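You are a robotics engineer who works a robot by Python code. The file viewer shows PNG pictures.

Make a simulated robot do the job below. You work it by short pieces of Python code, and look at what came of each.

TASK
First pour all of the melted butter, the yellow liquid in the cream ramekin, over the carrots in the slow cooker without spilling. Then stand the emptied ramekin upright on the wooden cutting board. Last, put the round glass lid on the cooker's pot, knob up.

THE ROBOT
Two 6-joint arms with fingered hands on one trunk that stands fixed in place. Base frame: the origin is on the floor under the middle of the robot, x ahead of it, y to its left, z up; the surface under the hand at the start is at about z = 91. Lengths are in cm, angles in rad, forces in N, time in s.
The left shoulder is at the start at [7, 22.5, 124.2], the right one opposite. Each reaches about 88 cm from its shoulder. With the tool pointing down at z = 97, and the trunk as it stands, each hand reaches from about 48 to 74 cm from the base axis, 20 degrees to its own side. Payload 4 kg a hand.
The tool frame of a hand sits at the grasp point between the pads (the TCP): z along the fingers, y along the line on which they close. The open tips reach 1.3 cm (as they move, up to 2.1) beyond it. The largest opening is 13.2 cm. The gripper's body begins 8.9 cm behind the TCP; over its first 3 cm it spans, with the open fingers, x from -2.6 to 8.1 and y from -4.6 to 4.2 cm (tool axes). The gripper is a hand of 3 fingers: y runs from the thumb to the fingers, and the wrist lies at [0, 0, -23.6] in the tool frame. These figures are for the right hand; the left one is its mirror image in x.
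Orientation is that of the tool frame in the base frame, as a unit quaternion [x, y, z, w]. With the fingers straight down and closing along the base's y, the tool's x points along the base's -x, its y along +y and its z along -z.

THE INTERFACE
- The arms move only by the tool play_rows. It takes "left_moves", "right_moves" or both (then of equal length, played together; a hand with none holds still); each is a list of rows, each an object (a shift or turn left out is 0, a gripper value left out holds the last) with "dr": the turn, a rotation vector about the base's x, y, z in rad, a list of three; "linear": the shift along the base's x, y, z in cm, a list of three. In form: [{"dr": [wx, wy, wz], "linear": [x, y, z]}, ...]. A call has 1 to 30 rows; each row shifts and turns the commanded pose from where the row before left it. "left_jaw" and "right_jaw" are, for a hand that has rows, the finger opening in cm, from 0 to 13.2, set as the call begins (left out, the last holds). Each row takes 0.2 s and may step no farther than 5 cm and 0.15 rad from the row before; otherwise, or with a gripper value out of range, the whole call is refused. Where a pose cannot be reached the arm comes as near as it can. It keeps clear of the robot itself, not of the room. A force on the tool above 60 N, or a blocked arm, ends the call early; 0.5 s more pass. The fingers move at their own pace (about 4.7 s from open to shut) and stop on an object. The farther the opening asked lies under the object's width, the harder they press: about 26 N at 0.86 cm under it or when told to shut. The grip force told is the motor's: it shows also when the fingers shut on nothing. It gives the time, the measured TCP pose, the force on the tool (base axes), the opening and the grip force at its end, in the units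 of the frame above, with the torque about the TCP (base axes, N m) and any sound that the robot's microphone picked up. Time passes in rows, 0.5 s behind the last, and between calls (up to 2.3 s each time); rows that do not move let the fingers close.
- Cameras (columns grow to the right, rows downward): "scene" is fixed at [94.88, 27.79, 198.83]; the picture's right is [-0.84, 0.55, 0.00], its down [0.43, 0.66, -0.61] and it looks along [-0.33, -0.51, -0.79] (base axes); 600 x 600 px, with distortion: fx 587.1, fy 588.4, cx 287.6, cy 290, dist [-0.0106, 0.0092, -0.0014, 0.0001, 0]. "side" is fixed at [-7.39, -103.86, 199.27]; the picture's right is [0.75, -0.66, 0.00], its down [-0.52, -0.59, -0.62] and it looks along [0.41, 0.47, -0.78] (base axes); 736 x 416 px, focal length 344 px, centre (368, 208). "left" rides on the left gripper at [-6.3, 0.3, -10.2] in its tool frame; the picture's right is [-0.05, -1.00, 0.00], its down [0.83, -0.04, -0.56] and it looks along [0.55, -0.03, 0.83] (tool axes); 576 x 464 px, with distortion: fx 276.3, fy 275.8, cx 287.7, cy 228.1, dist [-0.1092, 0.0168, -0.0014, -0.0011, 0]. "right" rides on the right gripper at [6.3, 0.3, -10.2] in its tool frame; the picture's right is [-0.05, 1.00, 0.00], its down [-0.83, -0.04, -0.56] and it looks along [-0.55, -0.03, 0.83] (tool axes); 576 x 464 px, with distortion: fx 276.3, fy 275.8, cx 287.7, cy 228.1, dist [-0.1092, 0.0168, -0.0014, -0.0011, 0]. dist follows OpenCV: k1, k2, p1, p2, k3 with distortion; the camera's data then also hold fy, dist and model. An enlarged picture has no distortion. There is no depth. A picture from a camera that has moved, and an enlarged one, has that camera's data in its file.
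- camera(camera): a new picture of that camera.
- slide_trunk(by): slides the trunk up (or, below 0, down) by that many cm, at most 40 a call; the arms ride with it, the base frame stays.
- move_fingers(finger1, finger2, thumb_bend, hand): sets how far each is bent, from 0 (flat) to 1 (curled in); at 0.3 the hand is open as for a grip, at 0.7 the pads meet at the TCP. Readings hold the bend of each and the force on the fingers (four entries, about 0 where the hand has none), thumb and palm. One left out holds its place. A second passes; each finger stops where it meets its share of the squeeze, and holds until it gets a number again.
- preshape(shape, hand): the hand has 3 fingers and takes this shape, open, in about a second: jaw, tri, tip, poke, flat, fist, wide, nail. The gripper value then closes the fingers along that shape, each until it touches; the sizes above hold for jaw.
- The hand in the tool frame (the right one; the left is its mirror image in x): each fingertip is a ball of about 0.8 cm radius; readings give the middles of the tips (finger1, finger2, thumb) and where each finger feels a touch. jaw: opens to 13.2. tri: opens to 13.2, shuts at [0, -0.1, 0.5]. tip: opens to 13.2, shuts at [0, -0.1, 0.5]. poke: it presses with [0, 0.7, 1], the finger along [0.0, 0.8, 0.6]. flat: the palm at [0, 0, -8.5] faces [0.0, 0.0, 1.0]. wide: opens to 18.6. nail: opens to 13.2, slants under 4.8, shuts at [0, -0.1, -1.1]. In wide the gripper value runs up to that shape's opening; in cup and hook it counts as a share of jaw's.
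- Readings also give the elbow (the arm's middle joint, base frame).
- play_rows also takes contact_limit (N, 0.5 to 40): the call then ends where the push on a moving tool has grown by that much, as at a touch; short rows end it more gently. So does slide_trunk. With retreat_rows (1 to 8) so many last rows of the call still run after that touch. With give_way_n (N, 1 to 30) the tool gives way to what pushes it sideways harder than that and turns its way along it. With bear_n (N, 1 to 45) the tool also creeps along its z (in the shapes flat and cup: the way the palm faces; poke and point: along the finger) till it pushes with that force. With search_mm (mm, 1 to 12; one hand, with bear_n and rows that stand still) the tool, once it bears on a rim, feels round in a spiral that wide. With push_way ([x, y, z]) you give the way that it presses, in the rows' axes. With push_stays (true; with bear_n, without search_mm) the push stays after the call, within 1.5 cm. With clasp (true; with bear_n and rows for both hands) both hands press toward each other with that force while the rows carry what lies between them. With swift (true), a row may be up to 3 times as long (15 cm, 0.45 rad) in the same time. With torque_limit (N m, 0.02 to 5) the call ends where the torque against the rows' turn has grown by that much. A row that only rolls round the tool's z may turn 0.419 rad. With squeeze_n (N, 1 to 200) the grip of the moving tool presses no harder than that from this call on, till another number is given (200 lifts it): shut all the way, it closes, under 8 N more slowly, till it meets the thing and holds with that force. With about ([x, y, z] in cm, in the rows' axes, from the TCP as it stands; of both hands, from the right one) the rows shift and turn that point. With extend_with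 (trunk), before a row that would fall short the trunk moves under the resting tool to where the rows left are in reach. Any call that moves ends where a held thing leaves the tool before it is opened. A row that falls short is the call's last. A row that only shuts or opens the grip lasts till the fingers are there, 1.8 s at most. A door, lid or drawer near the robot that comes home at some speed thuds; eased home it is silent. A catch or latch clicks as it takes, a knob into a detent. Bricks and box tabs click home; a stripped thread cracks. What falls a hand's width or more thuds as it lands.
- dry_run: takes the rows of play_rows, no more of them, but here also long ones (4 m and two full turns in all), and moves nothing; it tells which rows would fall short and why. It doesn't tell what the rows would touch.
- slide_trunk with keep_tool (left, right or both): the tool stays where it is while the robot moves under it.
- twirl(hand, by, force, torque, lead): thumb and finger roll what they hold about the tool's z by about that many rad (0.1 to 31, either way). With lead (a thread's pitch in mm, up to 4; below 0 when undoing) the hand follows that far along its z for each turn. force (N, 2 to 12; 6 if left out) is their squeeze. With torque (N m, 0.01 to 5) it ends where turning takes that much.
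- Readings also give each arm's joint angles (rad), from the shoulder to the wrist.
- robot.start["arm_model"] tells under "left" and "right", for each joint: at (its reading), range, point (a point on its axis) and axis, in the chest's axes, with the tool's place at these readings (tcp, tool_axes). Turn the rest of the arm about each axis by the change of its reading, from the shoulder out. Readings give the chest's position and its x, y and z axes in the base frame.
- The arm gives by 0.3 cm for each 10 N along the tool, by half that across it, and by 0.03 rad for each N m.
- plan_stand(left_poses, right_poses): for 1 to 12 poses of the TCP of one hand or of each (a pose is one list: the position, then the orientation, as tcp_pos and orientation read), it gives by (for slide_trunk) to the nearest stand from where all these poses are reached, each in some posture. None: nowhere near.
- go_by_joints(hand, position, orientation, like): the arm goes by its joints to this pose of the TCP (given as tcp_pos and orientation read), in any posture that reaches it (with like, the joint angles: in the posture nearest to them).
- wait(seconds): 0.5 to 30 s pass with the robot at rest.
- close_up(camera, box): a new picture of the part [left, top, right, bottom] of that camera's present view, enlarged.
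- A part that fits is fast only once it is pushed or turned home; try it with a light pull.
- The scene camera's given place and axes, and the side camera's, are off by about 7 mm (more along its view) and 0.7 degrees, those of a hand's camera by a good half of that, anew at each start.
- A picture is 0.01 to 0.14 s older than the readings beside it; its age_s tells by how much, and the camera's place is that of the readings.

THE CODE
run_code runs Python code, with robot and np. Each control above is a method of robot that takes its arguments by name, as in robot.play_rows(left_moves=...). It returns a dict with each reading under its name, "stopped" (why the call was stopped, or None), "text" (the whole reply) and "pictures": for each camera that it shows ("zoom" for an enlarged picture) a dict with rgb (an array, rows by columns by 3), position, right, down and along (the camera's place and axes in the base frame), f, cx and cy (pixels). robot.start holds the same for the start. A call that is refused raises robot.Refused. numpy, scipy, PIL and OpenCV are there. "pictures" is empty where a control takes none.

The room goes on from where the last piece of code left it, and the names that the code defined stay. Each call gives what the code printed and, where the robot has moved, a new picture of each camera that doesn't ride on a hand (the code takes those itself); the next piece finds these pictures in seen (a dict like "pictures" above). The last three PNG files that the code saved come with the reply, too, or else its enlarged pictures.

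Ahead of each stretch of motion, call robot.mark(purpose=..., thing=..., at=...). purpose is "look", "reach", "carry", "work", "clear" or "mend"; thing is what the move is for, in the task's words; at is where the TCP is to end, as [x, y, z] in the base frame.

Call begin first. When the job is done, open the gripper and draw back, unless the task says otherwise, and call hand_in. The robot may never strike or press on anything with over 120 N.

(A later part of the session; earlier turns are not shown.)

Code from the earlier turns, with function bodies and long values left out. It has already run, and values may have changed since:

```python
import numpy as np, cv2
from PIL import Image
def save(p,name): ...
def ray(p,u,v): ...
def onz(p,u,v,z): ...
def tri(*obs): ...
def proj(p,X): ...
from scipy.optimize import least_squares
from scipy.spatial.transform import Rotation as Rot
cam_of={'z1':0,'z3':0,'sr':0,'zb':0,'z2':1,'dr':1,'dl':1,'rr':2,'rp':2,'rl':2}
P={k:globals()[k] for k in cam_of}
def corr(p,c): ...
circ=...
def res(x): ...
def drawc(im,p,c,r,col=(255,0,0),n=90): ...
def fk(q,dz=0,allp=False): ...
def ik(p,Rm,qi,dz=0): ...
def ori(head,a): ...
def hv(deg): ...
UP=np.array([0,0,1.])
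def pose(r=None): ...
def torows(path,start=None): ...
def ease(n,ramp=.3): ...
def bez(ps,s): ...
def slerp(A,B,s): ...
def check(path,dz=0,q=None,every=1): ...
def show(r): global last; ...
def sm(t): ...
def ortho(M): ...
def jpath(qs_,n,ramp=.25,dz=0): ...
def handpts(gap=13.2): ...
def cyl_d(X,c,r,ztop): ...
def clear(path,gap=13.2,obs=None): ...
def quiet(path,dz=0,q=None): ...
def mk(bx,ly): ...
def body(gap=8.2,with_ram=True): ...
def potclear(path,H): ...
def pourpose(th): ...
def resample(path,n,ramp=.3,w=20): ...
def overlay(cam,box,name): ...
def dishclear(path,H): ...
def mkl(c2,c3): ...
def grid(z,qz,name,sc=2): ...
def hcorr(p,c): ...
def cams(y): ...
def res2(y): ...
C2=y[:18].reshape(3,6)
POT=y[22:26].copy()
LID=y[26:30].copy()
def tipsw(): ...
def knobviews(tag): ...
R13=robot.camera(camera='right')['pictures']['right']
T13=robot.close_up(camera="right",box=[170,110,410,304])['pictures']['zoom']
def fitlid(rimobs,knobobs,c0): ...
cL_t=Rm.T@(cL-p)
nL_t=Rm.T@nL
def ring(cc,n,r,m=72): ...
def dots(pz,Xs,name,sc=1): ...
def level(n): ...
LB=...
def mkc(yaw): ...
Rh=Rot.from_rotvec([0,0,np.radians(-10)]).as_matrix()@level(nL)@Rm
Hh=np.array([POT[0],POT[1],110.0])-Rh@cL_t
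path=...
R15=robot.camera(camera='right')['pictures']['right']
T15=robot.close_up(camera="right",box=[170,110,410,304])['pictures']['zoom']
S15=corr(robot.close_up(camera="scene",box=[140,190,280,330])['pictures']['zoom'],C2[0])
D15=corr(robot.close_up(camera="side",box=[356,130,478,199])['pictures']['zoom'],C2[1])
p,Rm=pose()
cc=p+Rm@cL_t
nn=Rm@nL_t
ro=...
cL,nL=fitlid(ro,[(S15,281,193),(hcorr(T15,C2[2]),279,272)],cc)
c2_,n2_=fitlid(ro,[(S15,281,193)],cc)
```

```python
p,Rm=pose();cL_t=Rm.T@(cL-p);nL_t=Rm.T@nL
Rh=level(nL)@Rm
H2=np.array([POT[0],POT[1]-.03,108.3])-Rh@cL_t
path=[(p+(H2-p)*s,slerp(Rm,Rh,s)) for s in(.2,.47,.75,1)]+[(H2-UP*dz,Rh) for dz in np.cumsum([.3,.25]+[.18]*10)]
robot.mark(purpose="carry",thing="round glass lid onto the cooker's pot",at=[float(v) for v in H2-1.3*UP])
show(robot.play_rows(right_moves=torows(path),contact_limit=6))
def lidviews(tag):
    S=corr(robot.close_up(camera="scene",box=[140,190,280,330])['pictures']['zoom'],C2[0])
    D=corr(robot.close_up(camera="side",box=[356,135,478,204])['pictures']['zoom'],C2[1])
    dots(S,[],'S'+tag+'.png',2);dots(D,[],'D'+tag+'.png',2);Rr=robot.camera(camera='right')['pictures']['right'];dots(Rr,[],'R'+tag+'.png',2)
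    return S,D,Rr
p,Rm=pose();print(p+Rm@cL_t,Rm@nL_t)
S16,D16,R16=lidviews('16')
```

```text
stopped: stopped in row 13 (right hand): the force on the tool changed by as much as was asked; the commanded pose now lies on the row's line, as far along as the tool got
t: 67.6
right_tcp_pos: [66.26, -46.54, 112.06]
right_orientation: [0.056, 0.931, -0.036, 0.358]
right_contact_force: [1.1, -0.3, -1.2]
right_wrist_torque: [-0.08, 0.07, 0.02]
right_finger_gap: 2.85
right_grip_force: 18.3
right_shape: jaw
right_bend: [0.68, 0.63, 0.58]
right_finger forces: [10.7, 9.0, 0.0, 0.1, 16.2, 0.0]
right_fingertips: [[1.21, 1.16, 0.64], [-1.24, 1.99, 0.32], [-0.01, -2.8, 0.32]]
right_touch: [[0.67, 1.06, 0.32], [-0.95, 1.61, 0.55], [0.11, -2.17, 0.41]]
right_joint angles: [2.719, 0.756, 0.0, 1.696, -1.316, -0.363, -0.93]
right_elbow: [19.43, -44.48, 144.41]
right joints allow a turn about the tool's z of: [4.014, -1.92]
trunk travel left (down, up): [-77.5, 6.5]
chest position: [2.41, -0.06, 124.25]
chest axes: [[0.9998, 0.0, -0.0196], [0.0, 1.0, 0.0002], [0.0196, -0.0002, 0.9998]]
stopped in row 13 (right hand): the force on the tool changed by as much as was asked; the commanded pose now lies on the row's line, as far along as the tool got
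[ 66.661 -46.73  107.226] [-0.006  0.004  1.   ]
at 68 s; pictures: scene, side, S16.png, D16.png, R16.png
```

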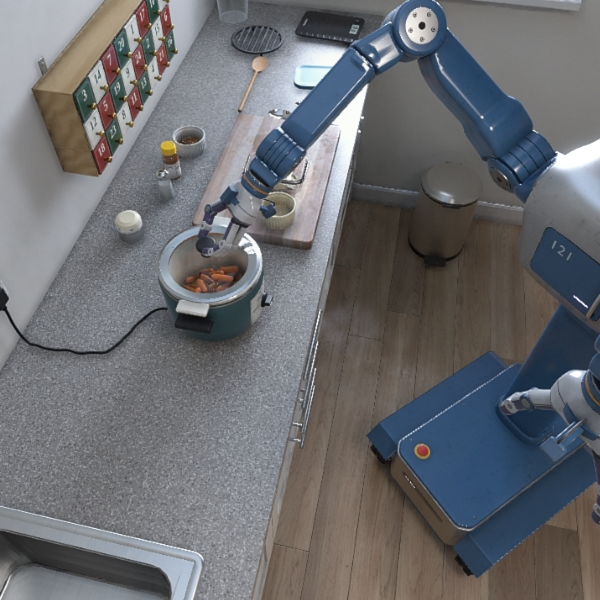

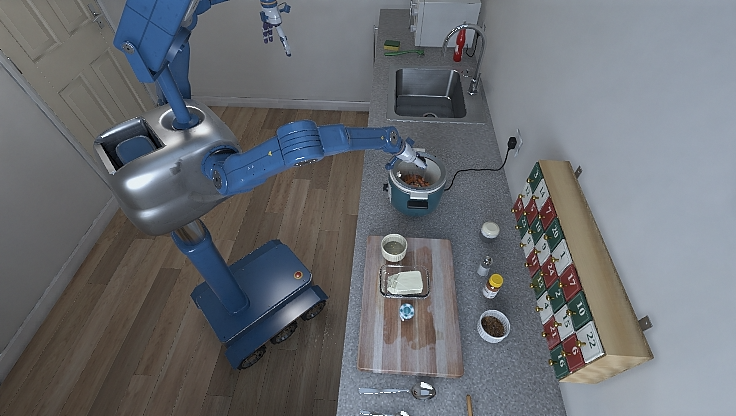

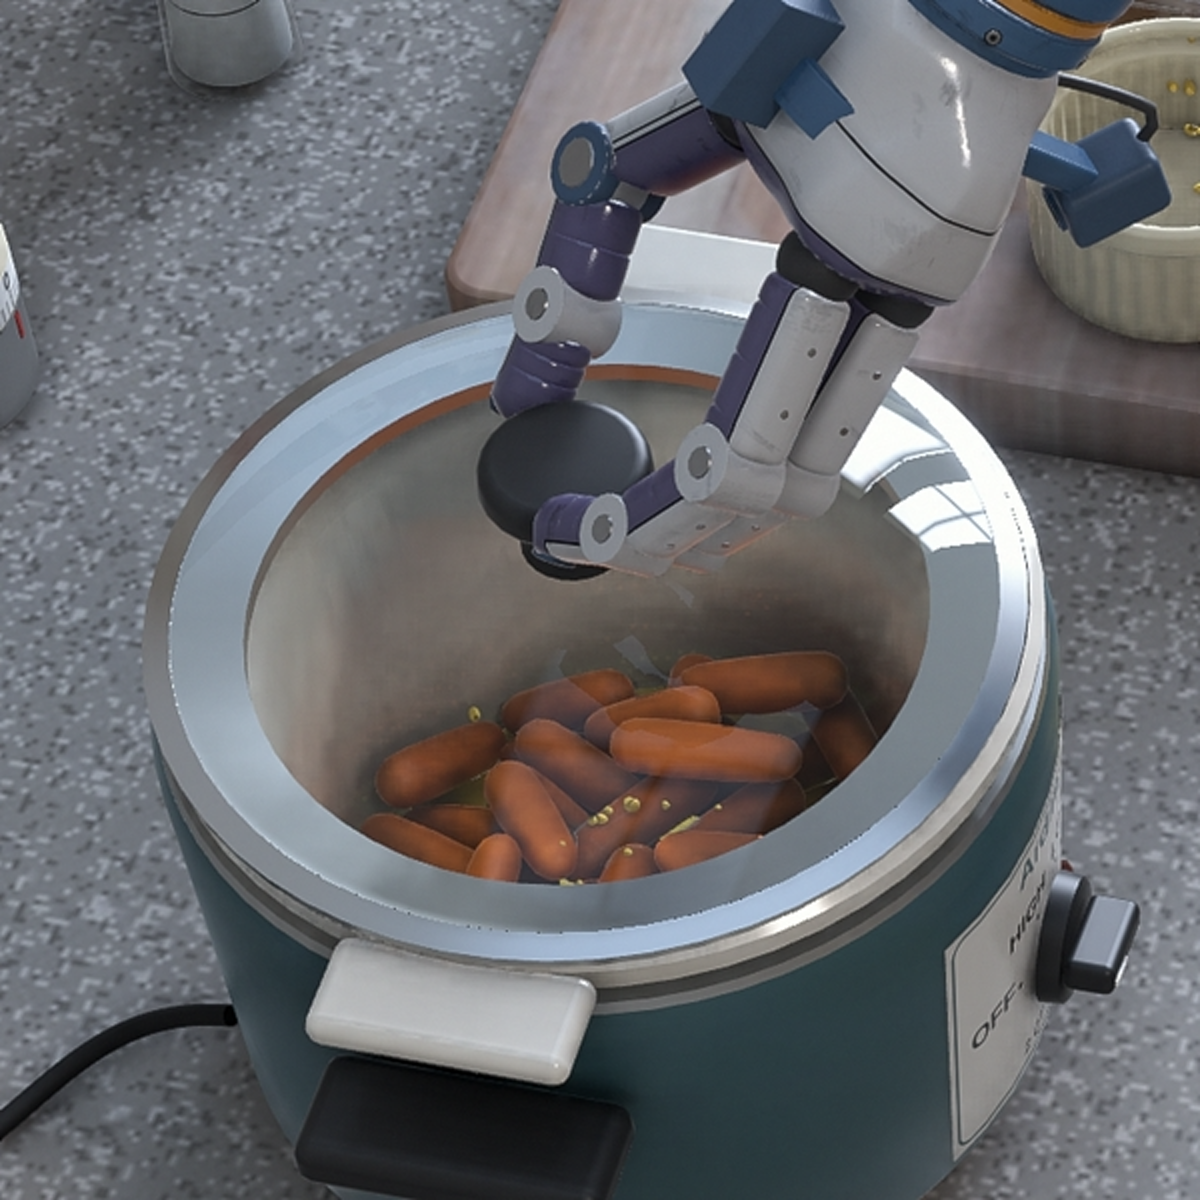

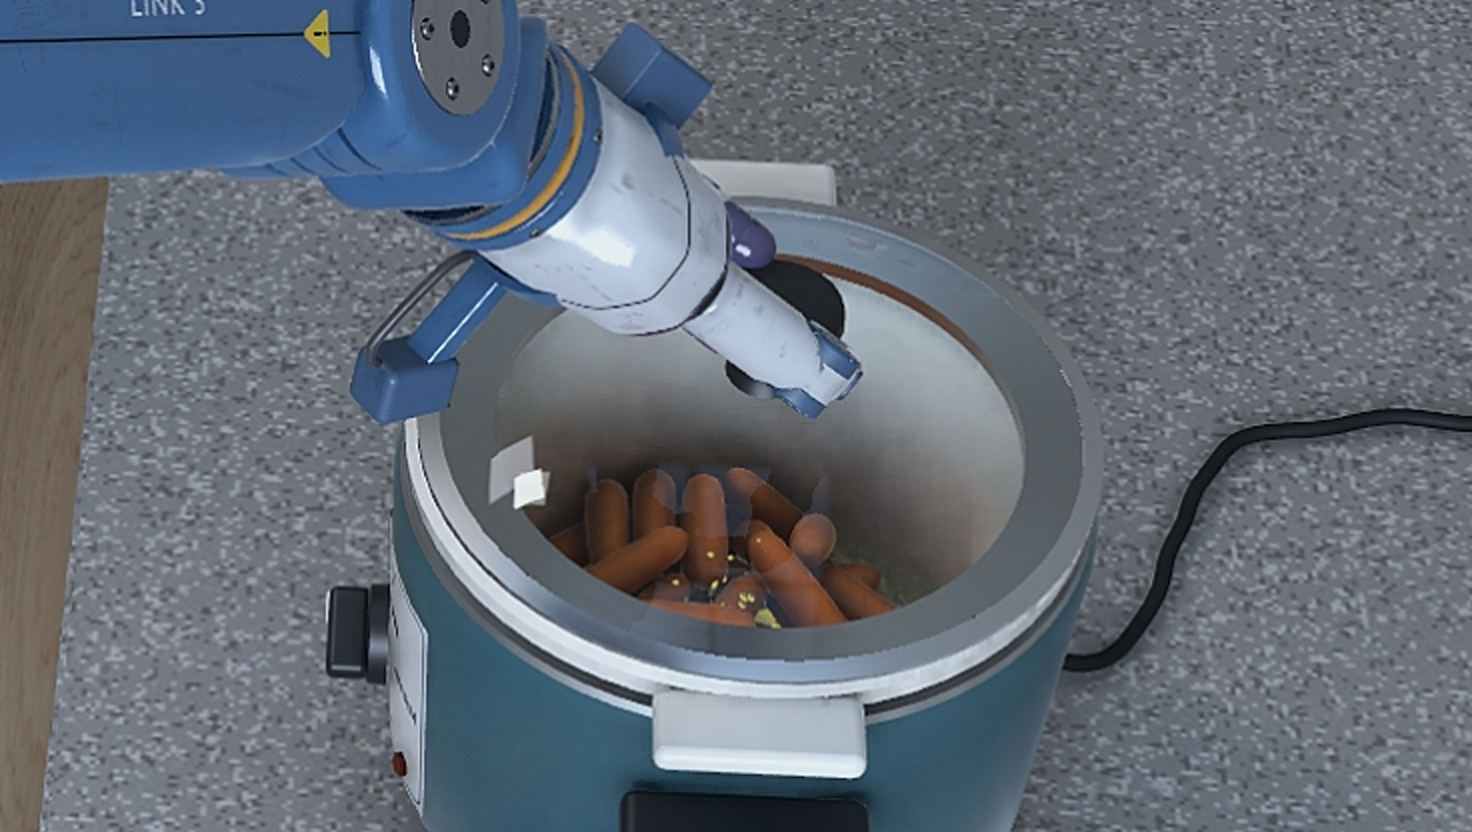

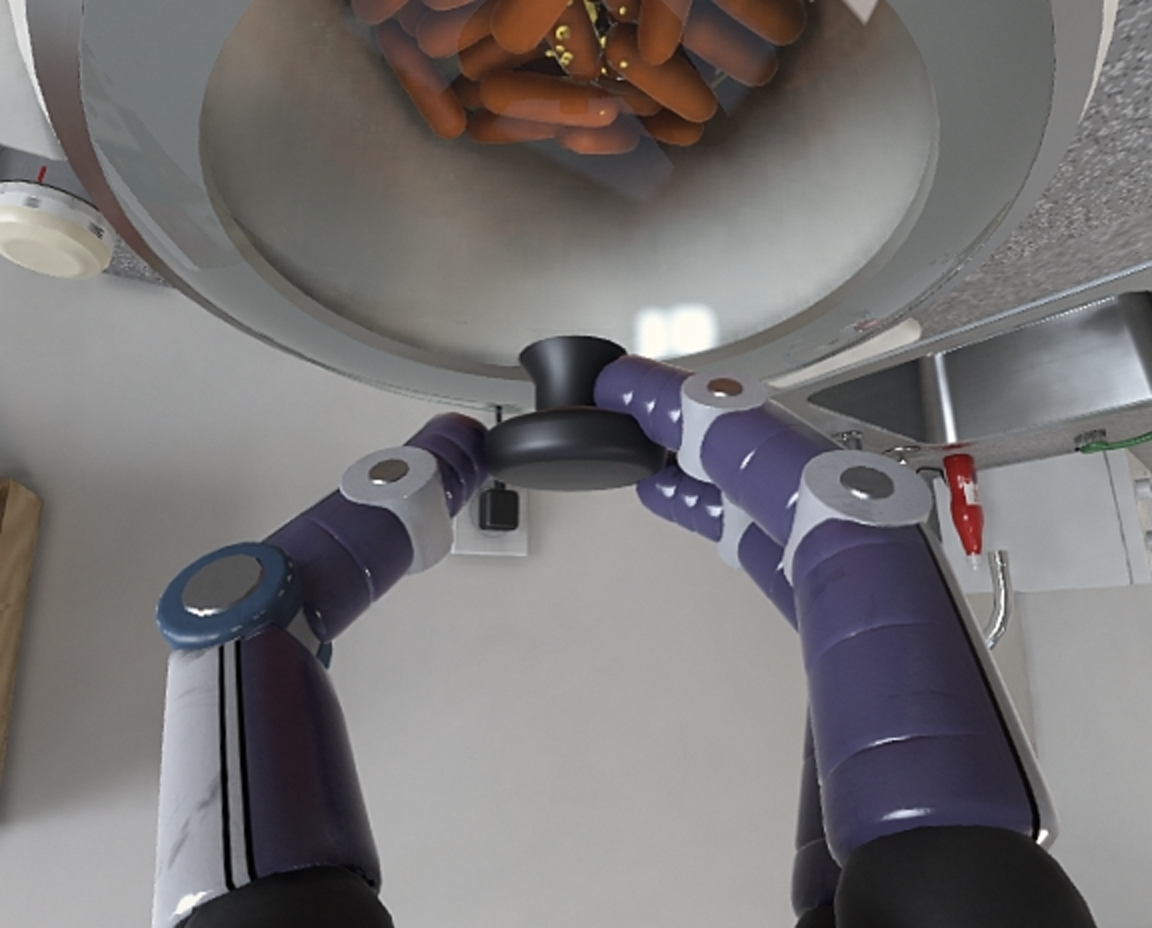

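```python
ro=[(S16,u/2,v/2) for u,v in[(143,655),(570,963),(1028,590),(640,291),(300,387),(880,868),(280,891)]]+[(D16,u/2,v/2) for u,v in[(419,430),(1103,462),(790,682),(770,201),(560,622),(1010,620),(1000,285)]]
c3,n3=fitlid(ro,[(S16,283,236)],cc);print(c3,n3,np.degrees(np.arccos(n3[2])),c3-POT[:3])
# pot rim from the same two cameras only
def f(v): return [np.linalg.norm(onz(corr(P[k],C2[cam_of[k]]),u,w,v[2])[:2]-v[:2])-v[3] for k,u,w in circ['pot'] if k!='rp']
print(least_squares(f,POT).x,POT)
```

```text
res [ 0.01 -0.1  -0.01 -0.09  0.01  0.14 -0.   -0.04  0.03 -0.02 -0.05 -0.06 -0.02 -0.04  0.1  -0.06  0.02]
[ 66.654 -46.728 107.253] [0.003 0.002 1.   ] 0.19068836852312868 [ 0.247 -0.043  0.435]
[ 66.405 -46.672 106.793  10.775] [ 66.407 -46.685 106.818  10.762]
at 68 s; pictures: none, as the robot has not moved
```

```python
show(robot.play_rows(right_moves=[{'linear':[-.12,.02,-.02]},{'linear':[-.11,.02,-.04]}]+[{'linear':[0,0,-.1]}]*4,contact_limit=6))
p,Rm=pose();print(p+Rm@cL_t,Rm@nL_t)
```

```text
stopped: stopped in row 6 (right hand): the force on the tool changed by as much as was asked; the commanded pose now lies on the row's line, as far along as the tool got
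t: 69.8
right_tcp_pos: [66.06, -46.55, 112.11]
right_orientation: [0.057, 0.931, -0.037, 0.358]
right_contact_force: [0.5, 0.7, -2.0]
right_wrist_torque: [-0.06, 0.0, 0.04]
right_finger_gap: 2.85
right_grip_force: 17.8
right_shape: jaw
right_bend: [0.68, 0.63, 0.58]
right_finger forces: [11.2, 9.1, 0.0, 0.0, 16.2, 0.1]
right_fingertips: [[1.21, 1.16, 0.64], [-1.24, 1.99, 0.32], [-0.01, -2.8, 0.32]]
right_touch: [[0.73, 0.96, 0.22], [-0.82, 1.63, 0.52], [0.07, -2.21, 0.41]]
right_joint angles: [2.726, 0.764, 0.0, 1.707, -1.335, -0.37, -0.918]
right_elbow: [19.08, -44.89, 144.09]
right joints allow a turn about the tool's z of: [4.014, -1.92]
trunk travel left (down, up): [-77.5, 6.5]
chest position: [2.37, -0.05, 124.25]
chest axes: [[0.9998, 0.0, -0.0193], [0.0, 1.0, 0.0001], [0.0193, -0.0001, 0.9998]]
stopped in row 6 (right hand): the force on the tool changed by as much as was asked; the commanded pose now lies on the row's line, as far along as the tool got
[ 66.461 -46.747 107.276] [-0.006  0.005  1.   ]
at 70 s; pictures: scene, side
```

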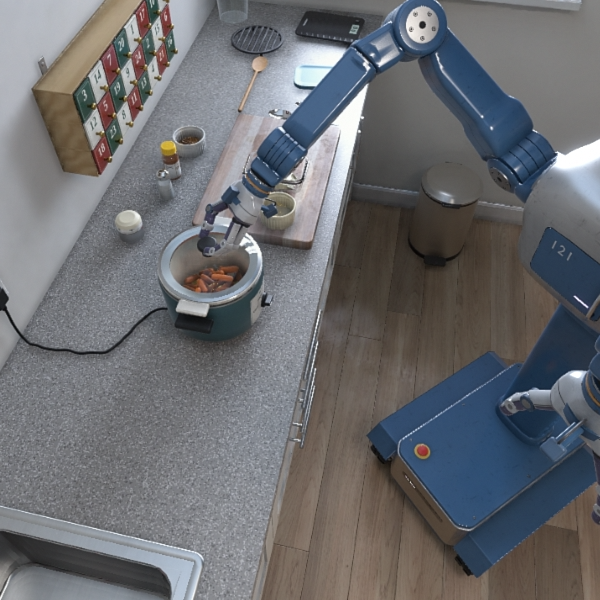

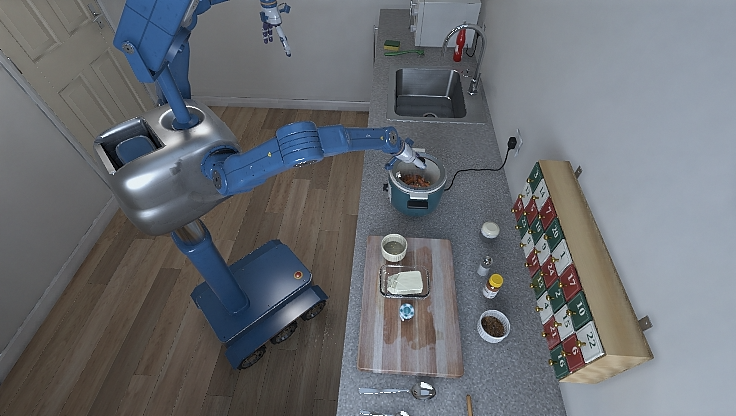

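```python
p,Rm=pose()
E=np.array([60,-42,126.]);Re=ori(-10,20)
path=resample([(bez([p,p+[-1.5,.2,8],E],s),slerp(Rm,Re,sm((s-.15)/.85))) for s in np.linspace(0,1,60)],11,.35)
check(path,every=2)
tx=robot.dry_run(right_moves=torows(path))['text'];print(tx)
if tx.startswith('every row'):
    robot.mark(purpose="clear",thing="round glass lid",at=[float(v) for v in E])
    r=robot.play_rows(right_moves=[{}],right_jaw=7.0);last=r;print(r['right_finger_gap'],r['right_finger forces'],r['right_fingertips'])
    if min(abs(t[1]) for t in r['right_fingertips'])>3.4:
        show(robot.play_rows(right_moves=torows(path),right_jaw=13.2))
        S17,D17,R17=lidviews('17')
```

```text
max step 2.0028327689086405 0.07296453817576394
0 [ 66.  -46.5 112.6] [ 2.74  0.77  1.71 -1.33 -0.38 -0.92] 0.0 dq 0.01
2 [ 65.2 -46.2 115.6] [ 2.82  0.76  1.72 -1.23 -0.45 -1.02] 0.0 dq 0.07
4 [ 64.  -45.4 119.2] [ 2.85  0.67  1.63 -0.89 -0.62 -1.26] 0.0 dq 0.17
6 [ 62.6 -44.3 122.1] [ 2.84  0.56  1.51 -0.64 -0.84 -1.4 ] 0.0 dq 0.11
8 [ 60.9 -42.8 124.8] [ 2.85  0.49  1.43 -0.52 -1.02 -1.45] 0.0 dq 0.07
10 [ 60. -42. 126.] [ 2.87  0.47  1.43 -0.5  -1.06 -1.44] 0.0 dq 0.01
every row is in reach
right fingertips at the last pose, as now bent (base frame): [[59.3, -40.7, 124.9], [61.6, -40.2, 125.9], [59.6, -44.7, 125.6]]
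7.02 [0.1, 0.0, 0.0, 0.0, 0.0, 0.0] [[1.19, 4.28, 0.55], [-1.17, 4.22, 0.47], [0.02, -4.46, 0.32]]
stopped: None
t: 75.0
right_tcp_pos: [60.18, -42.11, 125.81]
right_orientation: [0.087, 0.98, -0.019, 0.176]
right_contact_force: [-0.3, 0.1, -0.6]
right_wrist_torque: [-0.01, -0.01, 0.01]
right_finger_gap: 13.1
right_grip_force: 0.0
right_shape: jaw
right_bend: [0.3, 0.3, 0.3]
right_finger forces: [0.1, 0.0, 0.0, 0.1, 0.1, 0.0]
right_fingertips: [[1.12, 7.4, 0.47], [-1.28, 7.46, 0.58], [0.07, -7.47, 0.37]]
right_joint angles: [2.869, 0.469, 0.0, 1.435, -0.51, -1.047, -1.438]
right_elbow: [17.57, -36.98, 151.22]
right joints allow a turn about the tool's z of: [4.363, -1.396]
trunk travel left (down, up): [-77.5, 6.5]
chest position: [2.39, -0.04, 124.24]
chest axes: [[0.9998, 0.0, -0.019], [0.0, 1.0, 0.0001], [0.019, -0.0001, 0.9998]]
at 75 s; pictures: scene, side, S17.png, D17.png, R17.png
```

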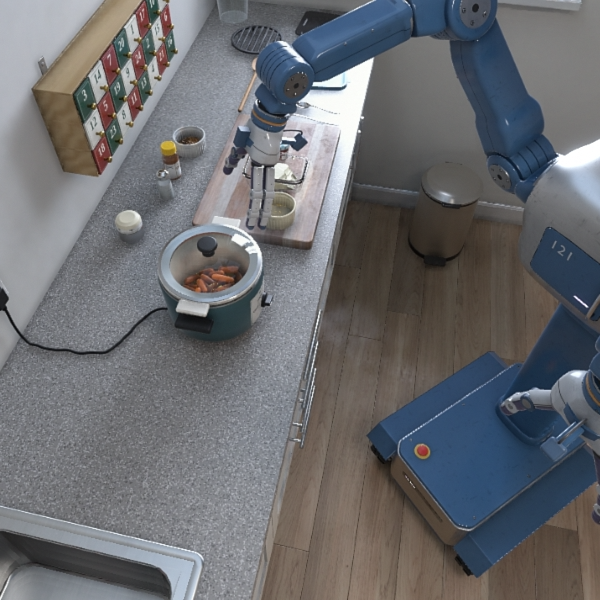

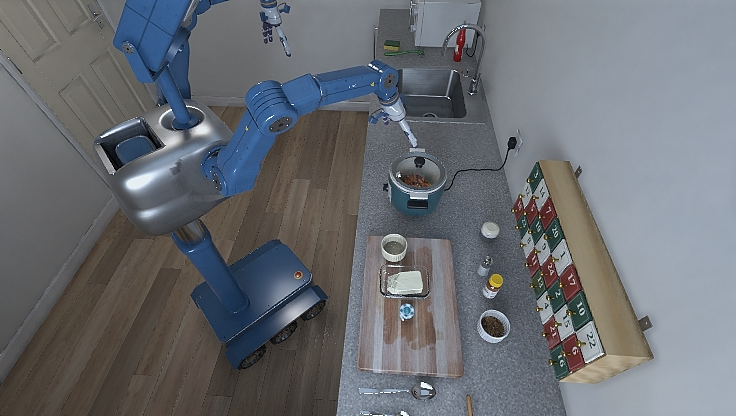

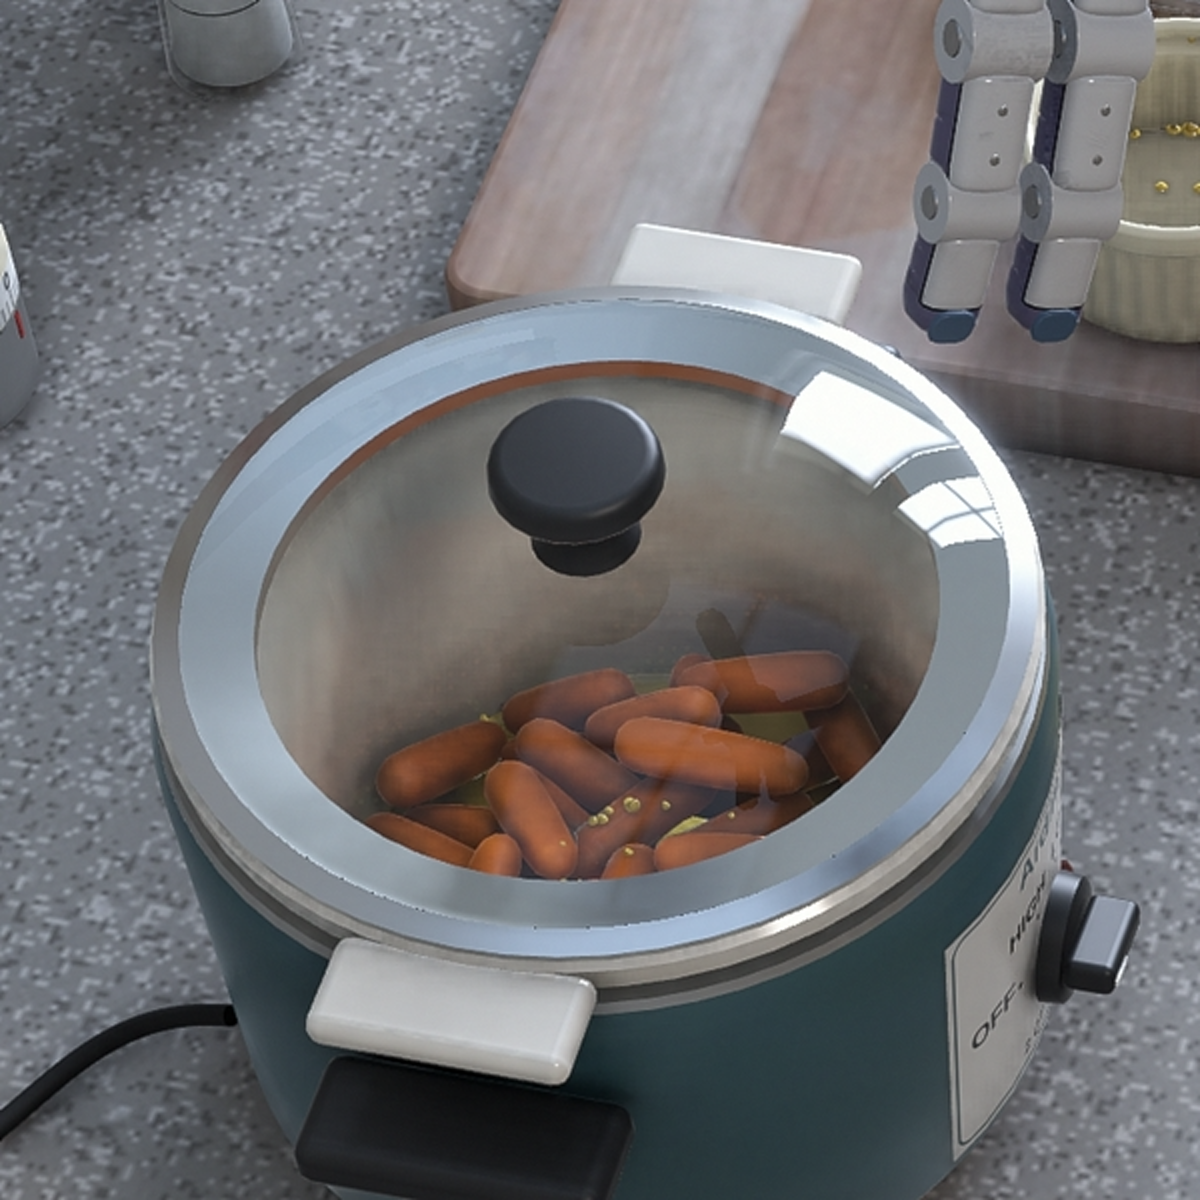

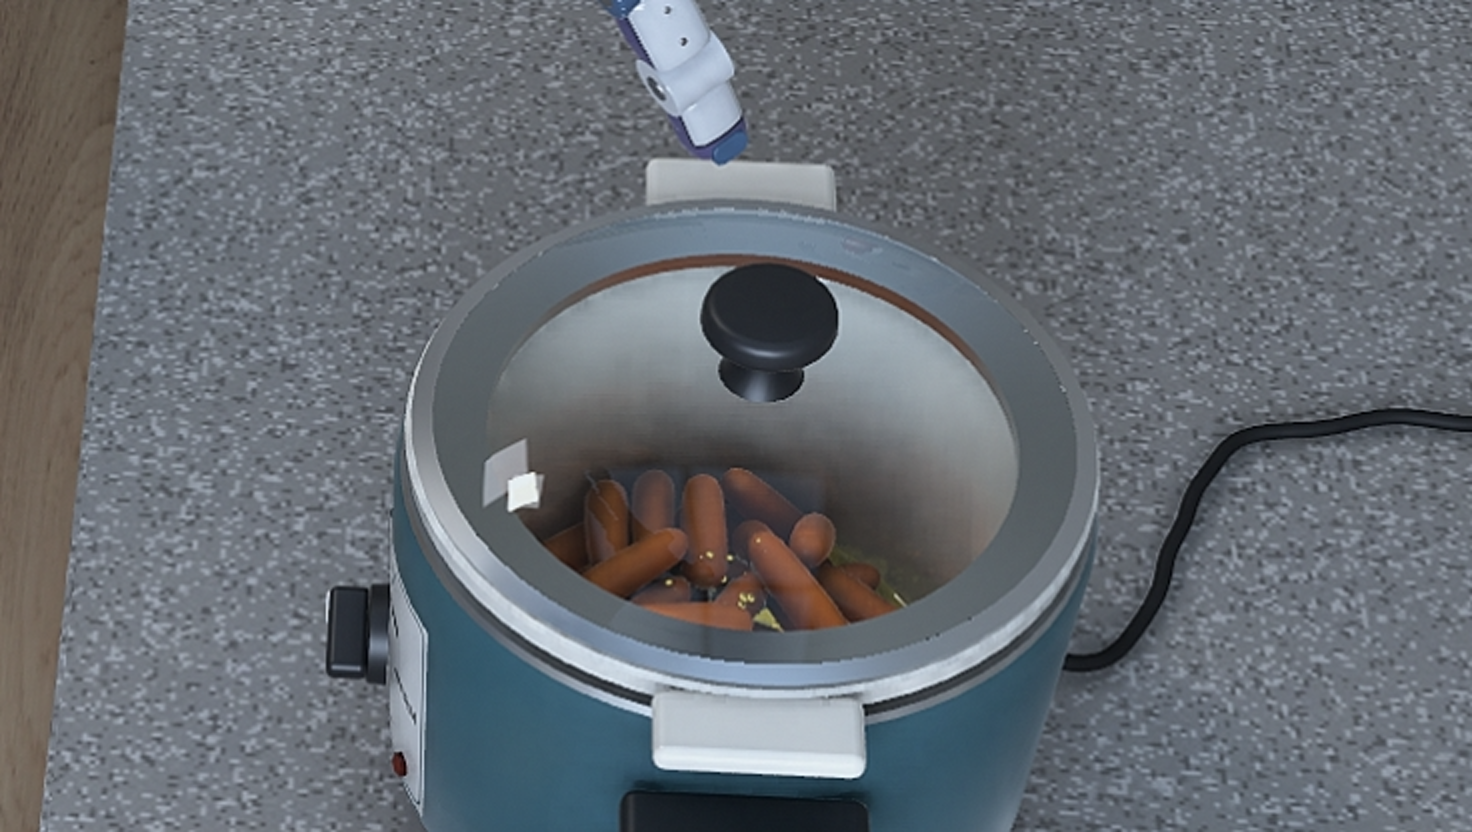

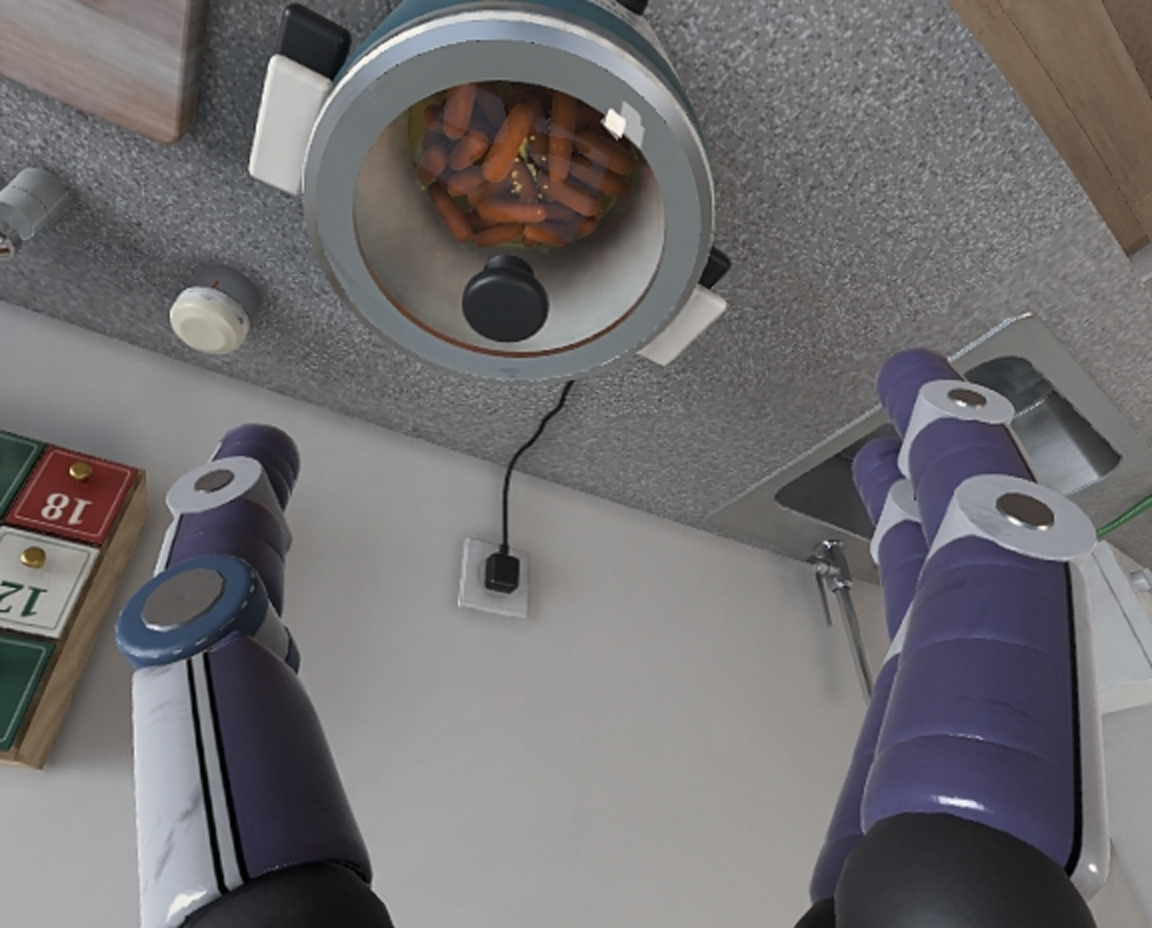

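```python
save(robot.close_up(camera="side",box=[300,180,540,316])['pictures']['zoom'],'f1.png')
save(robot.close_up(camera="scene",box=[120,160,340,380])['pictures']['zoom'],'f2.png')
print('knob',tri((S17,288,235),(D17,385,158.5)),'pot',POT)
```

```text
knob (array([ 66.39, -46.72, 112.11]), [0.01, 0.01]) pot [ 66.407 -46.685 106.818  10.762]
at 75 s; pictures: f1.png, f2.png
```

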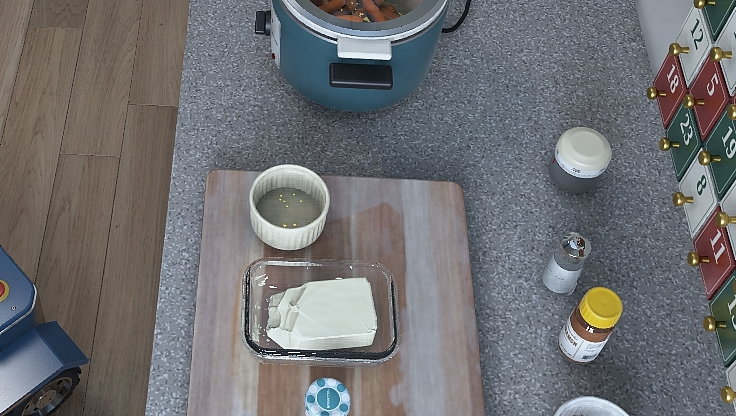

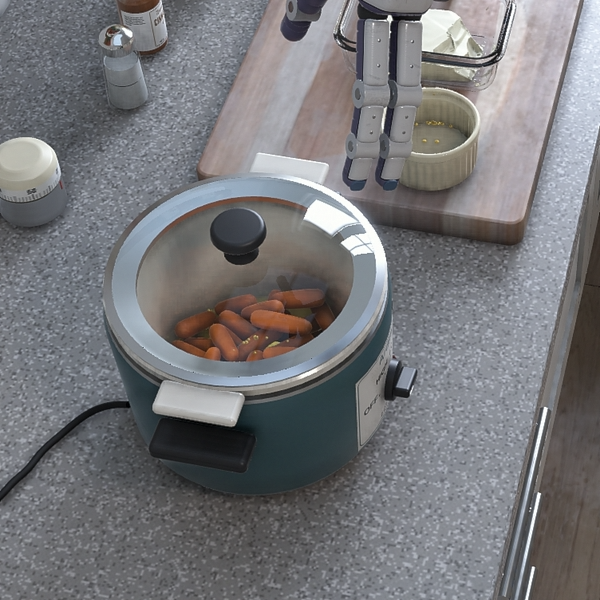

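Request:
hand_in()

```text
Handed in.
```

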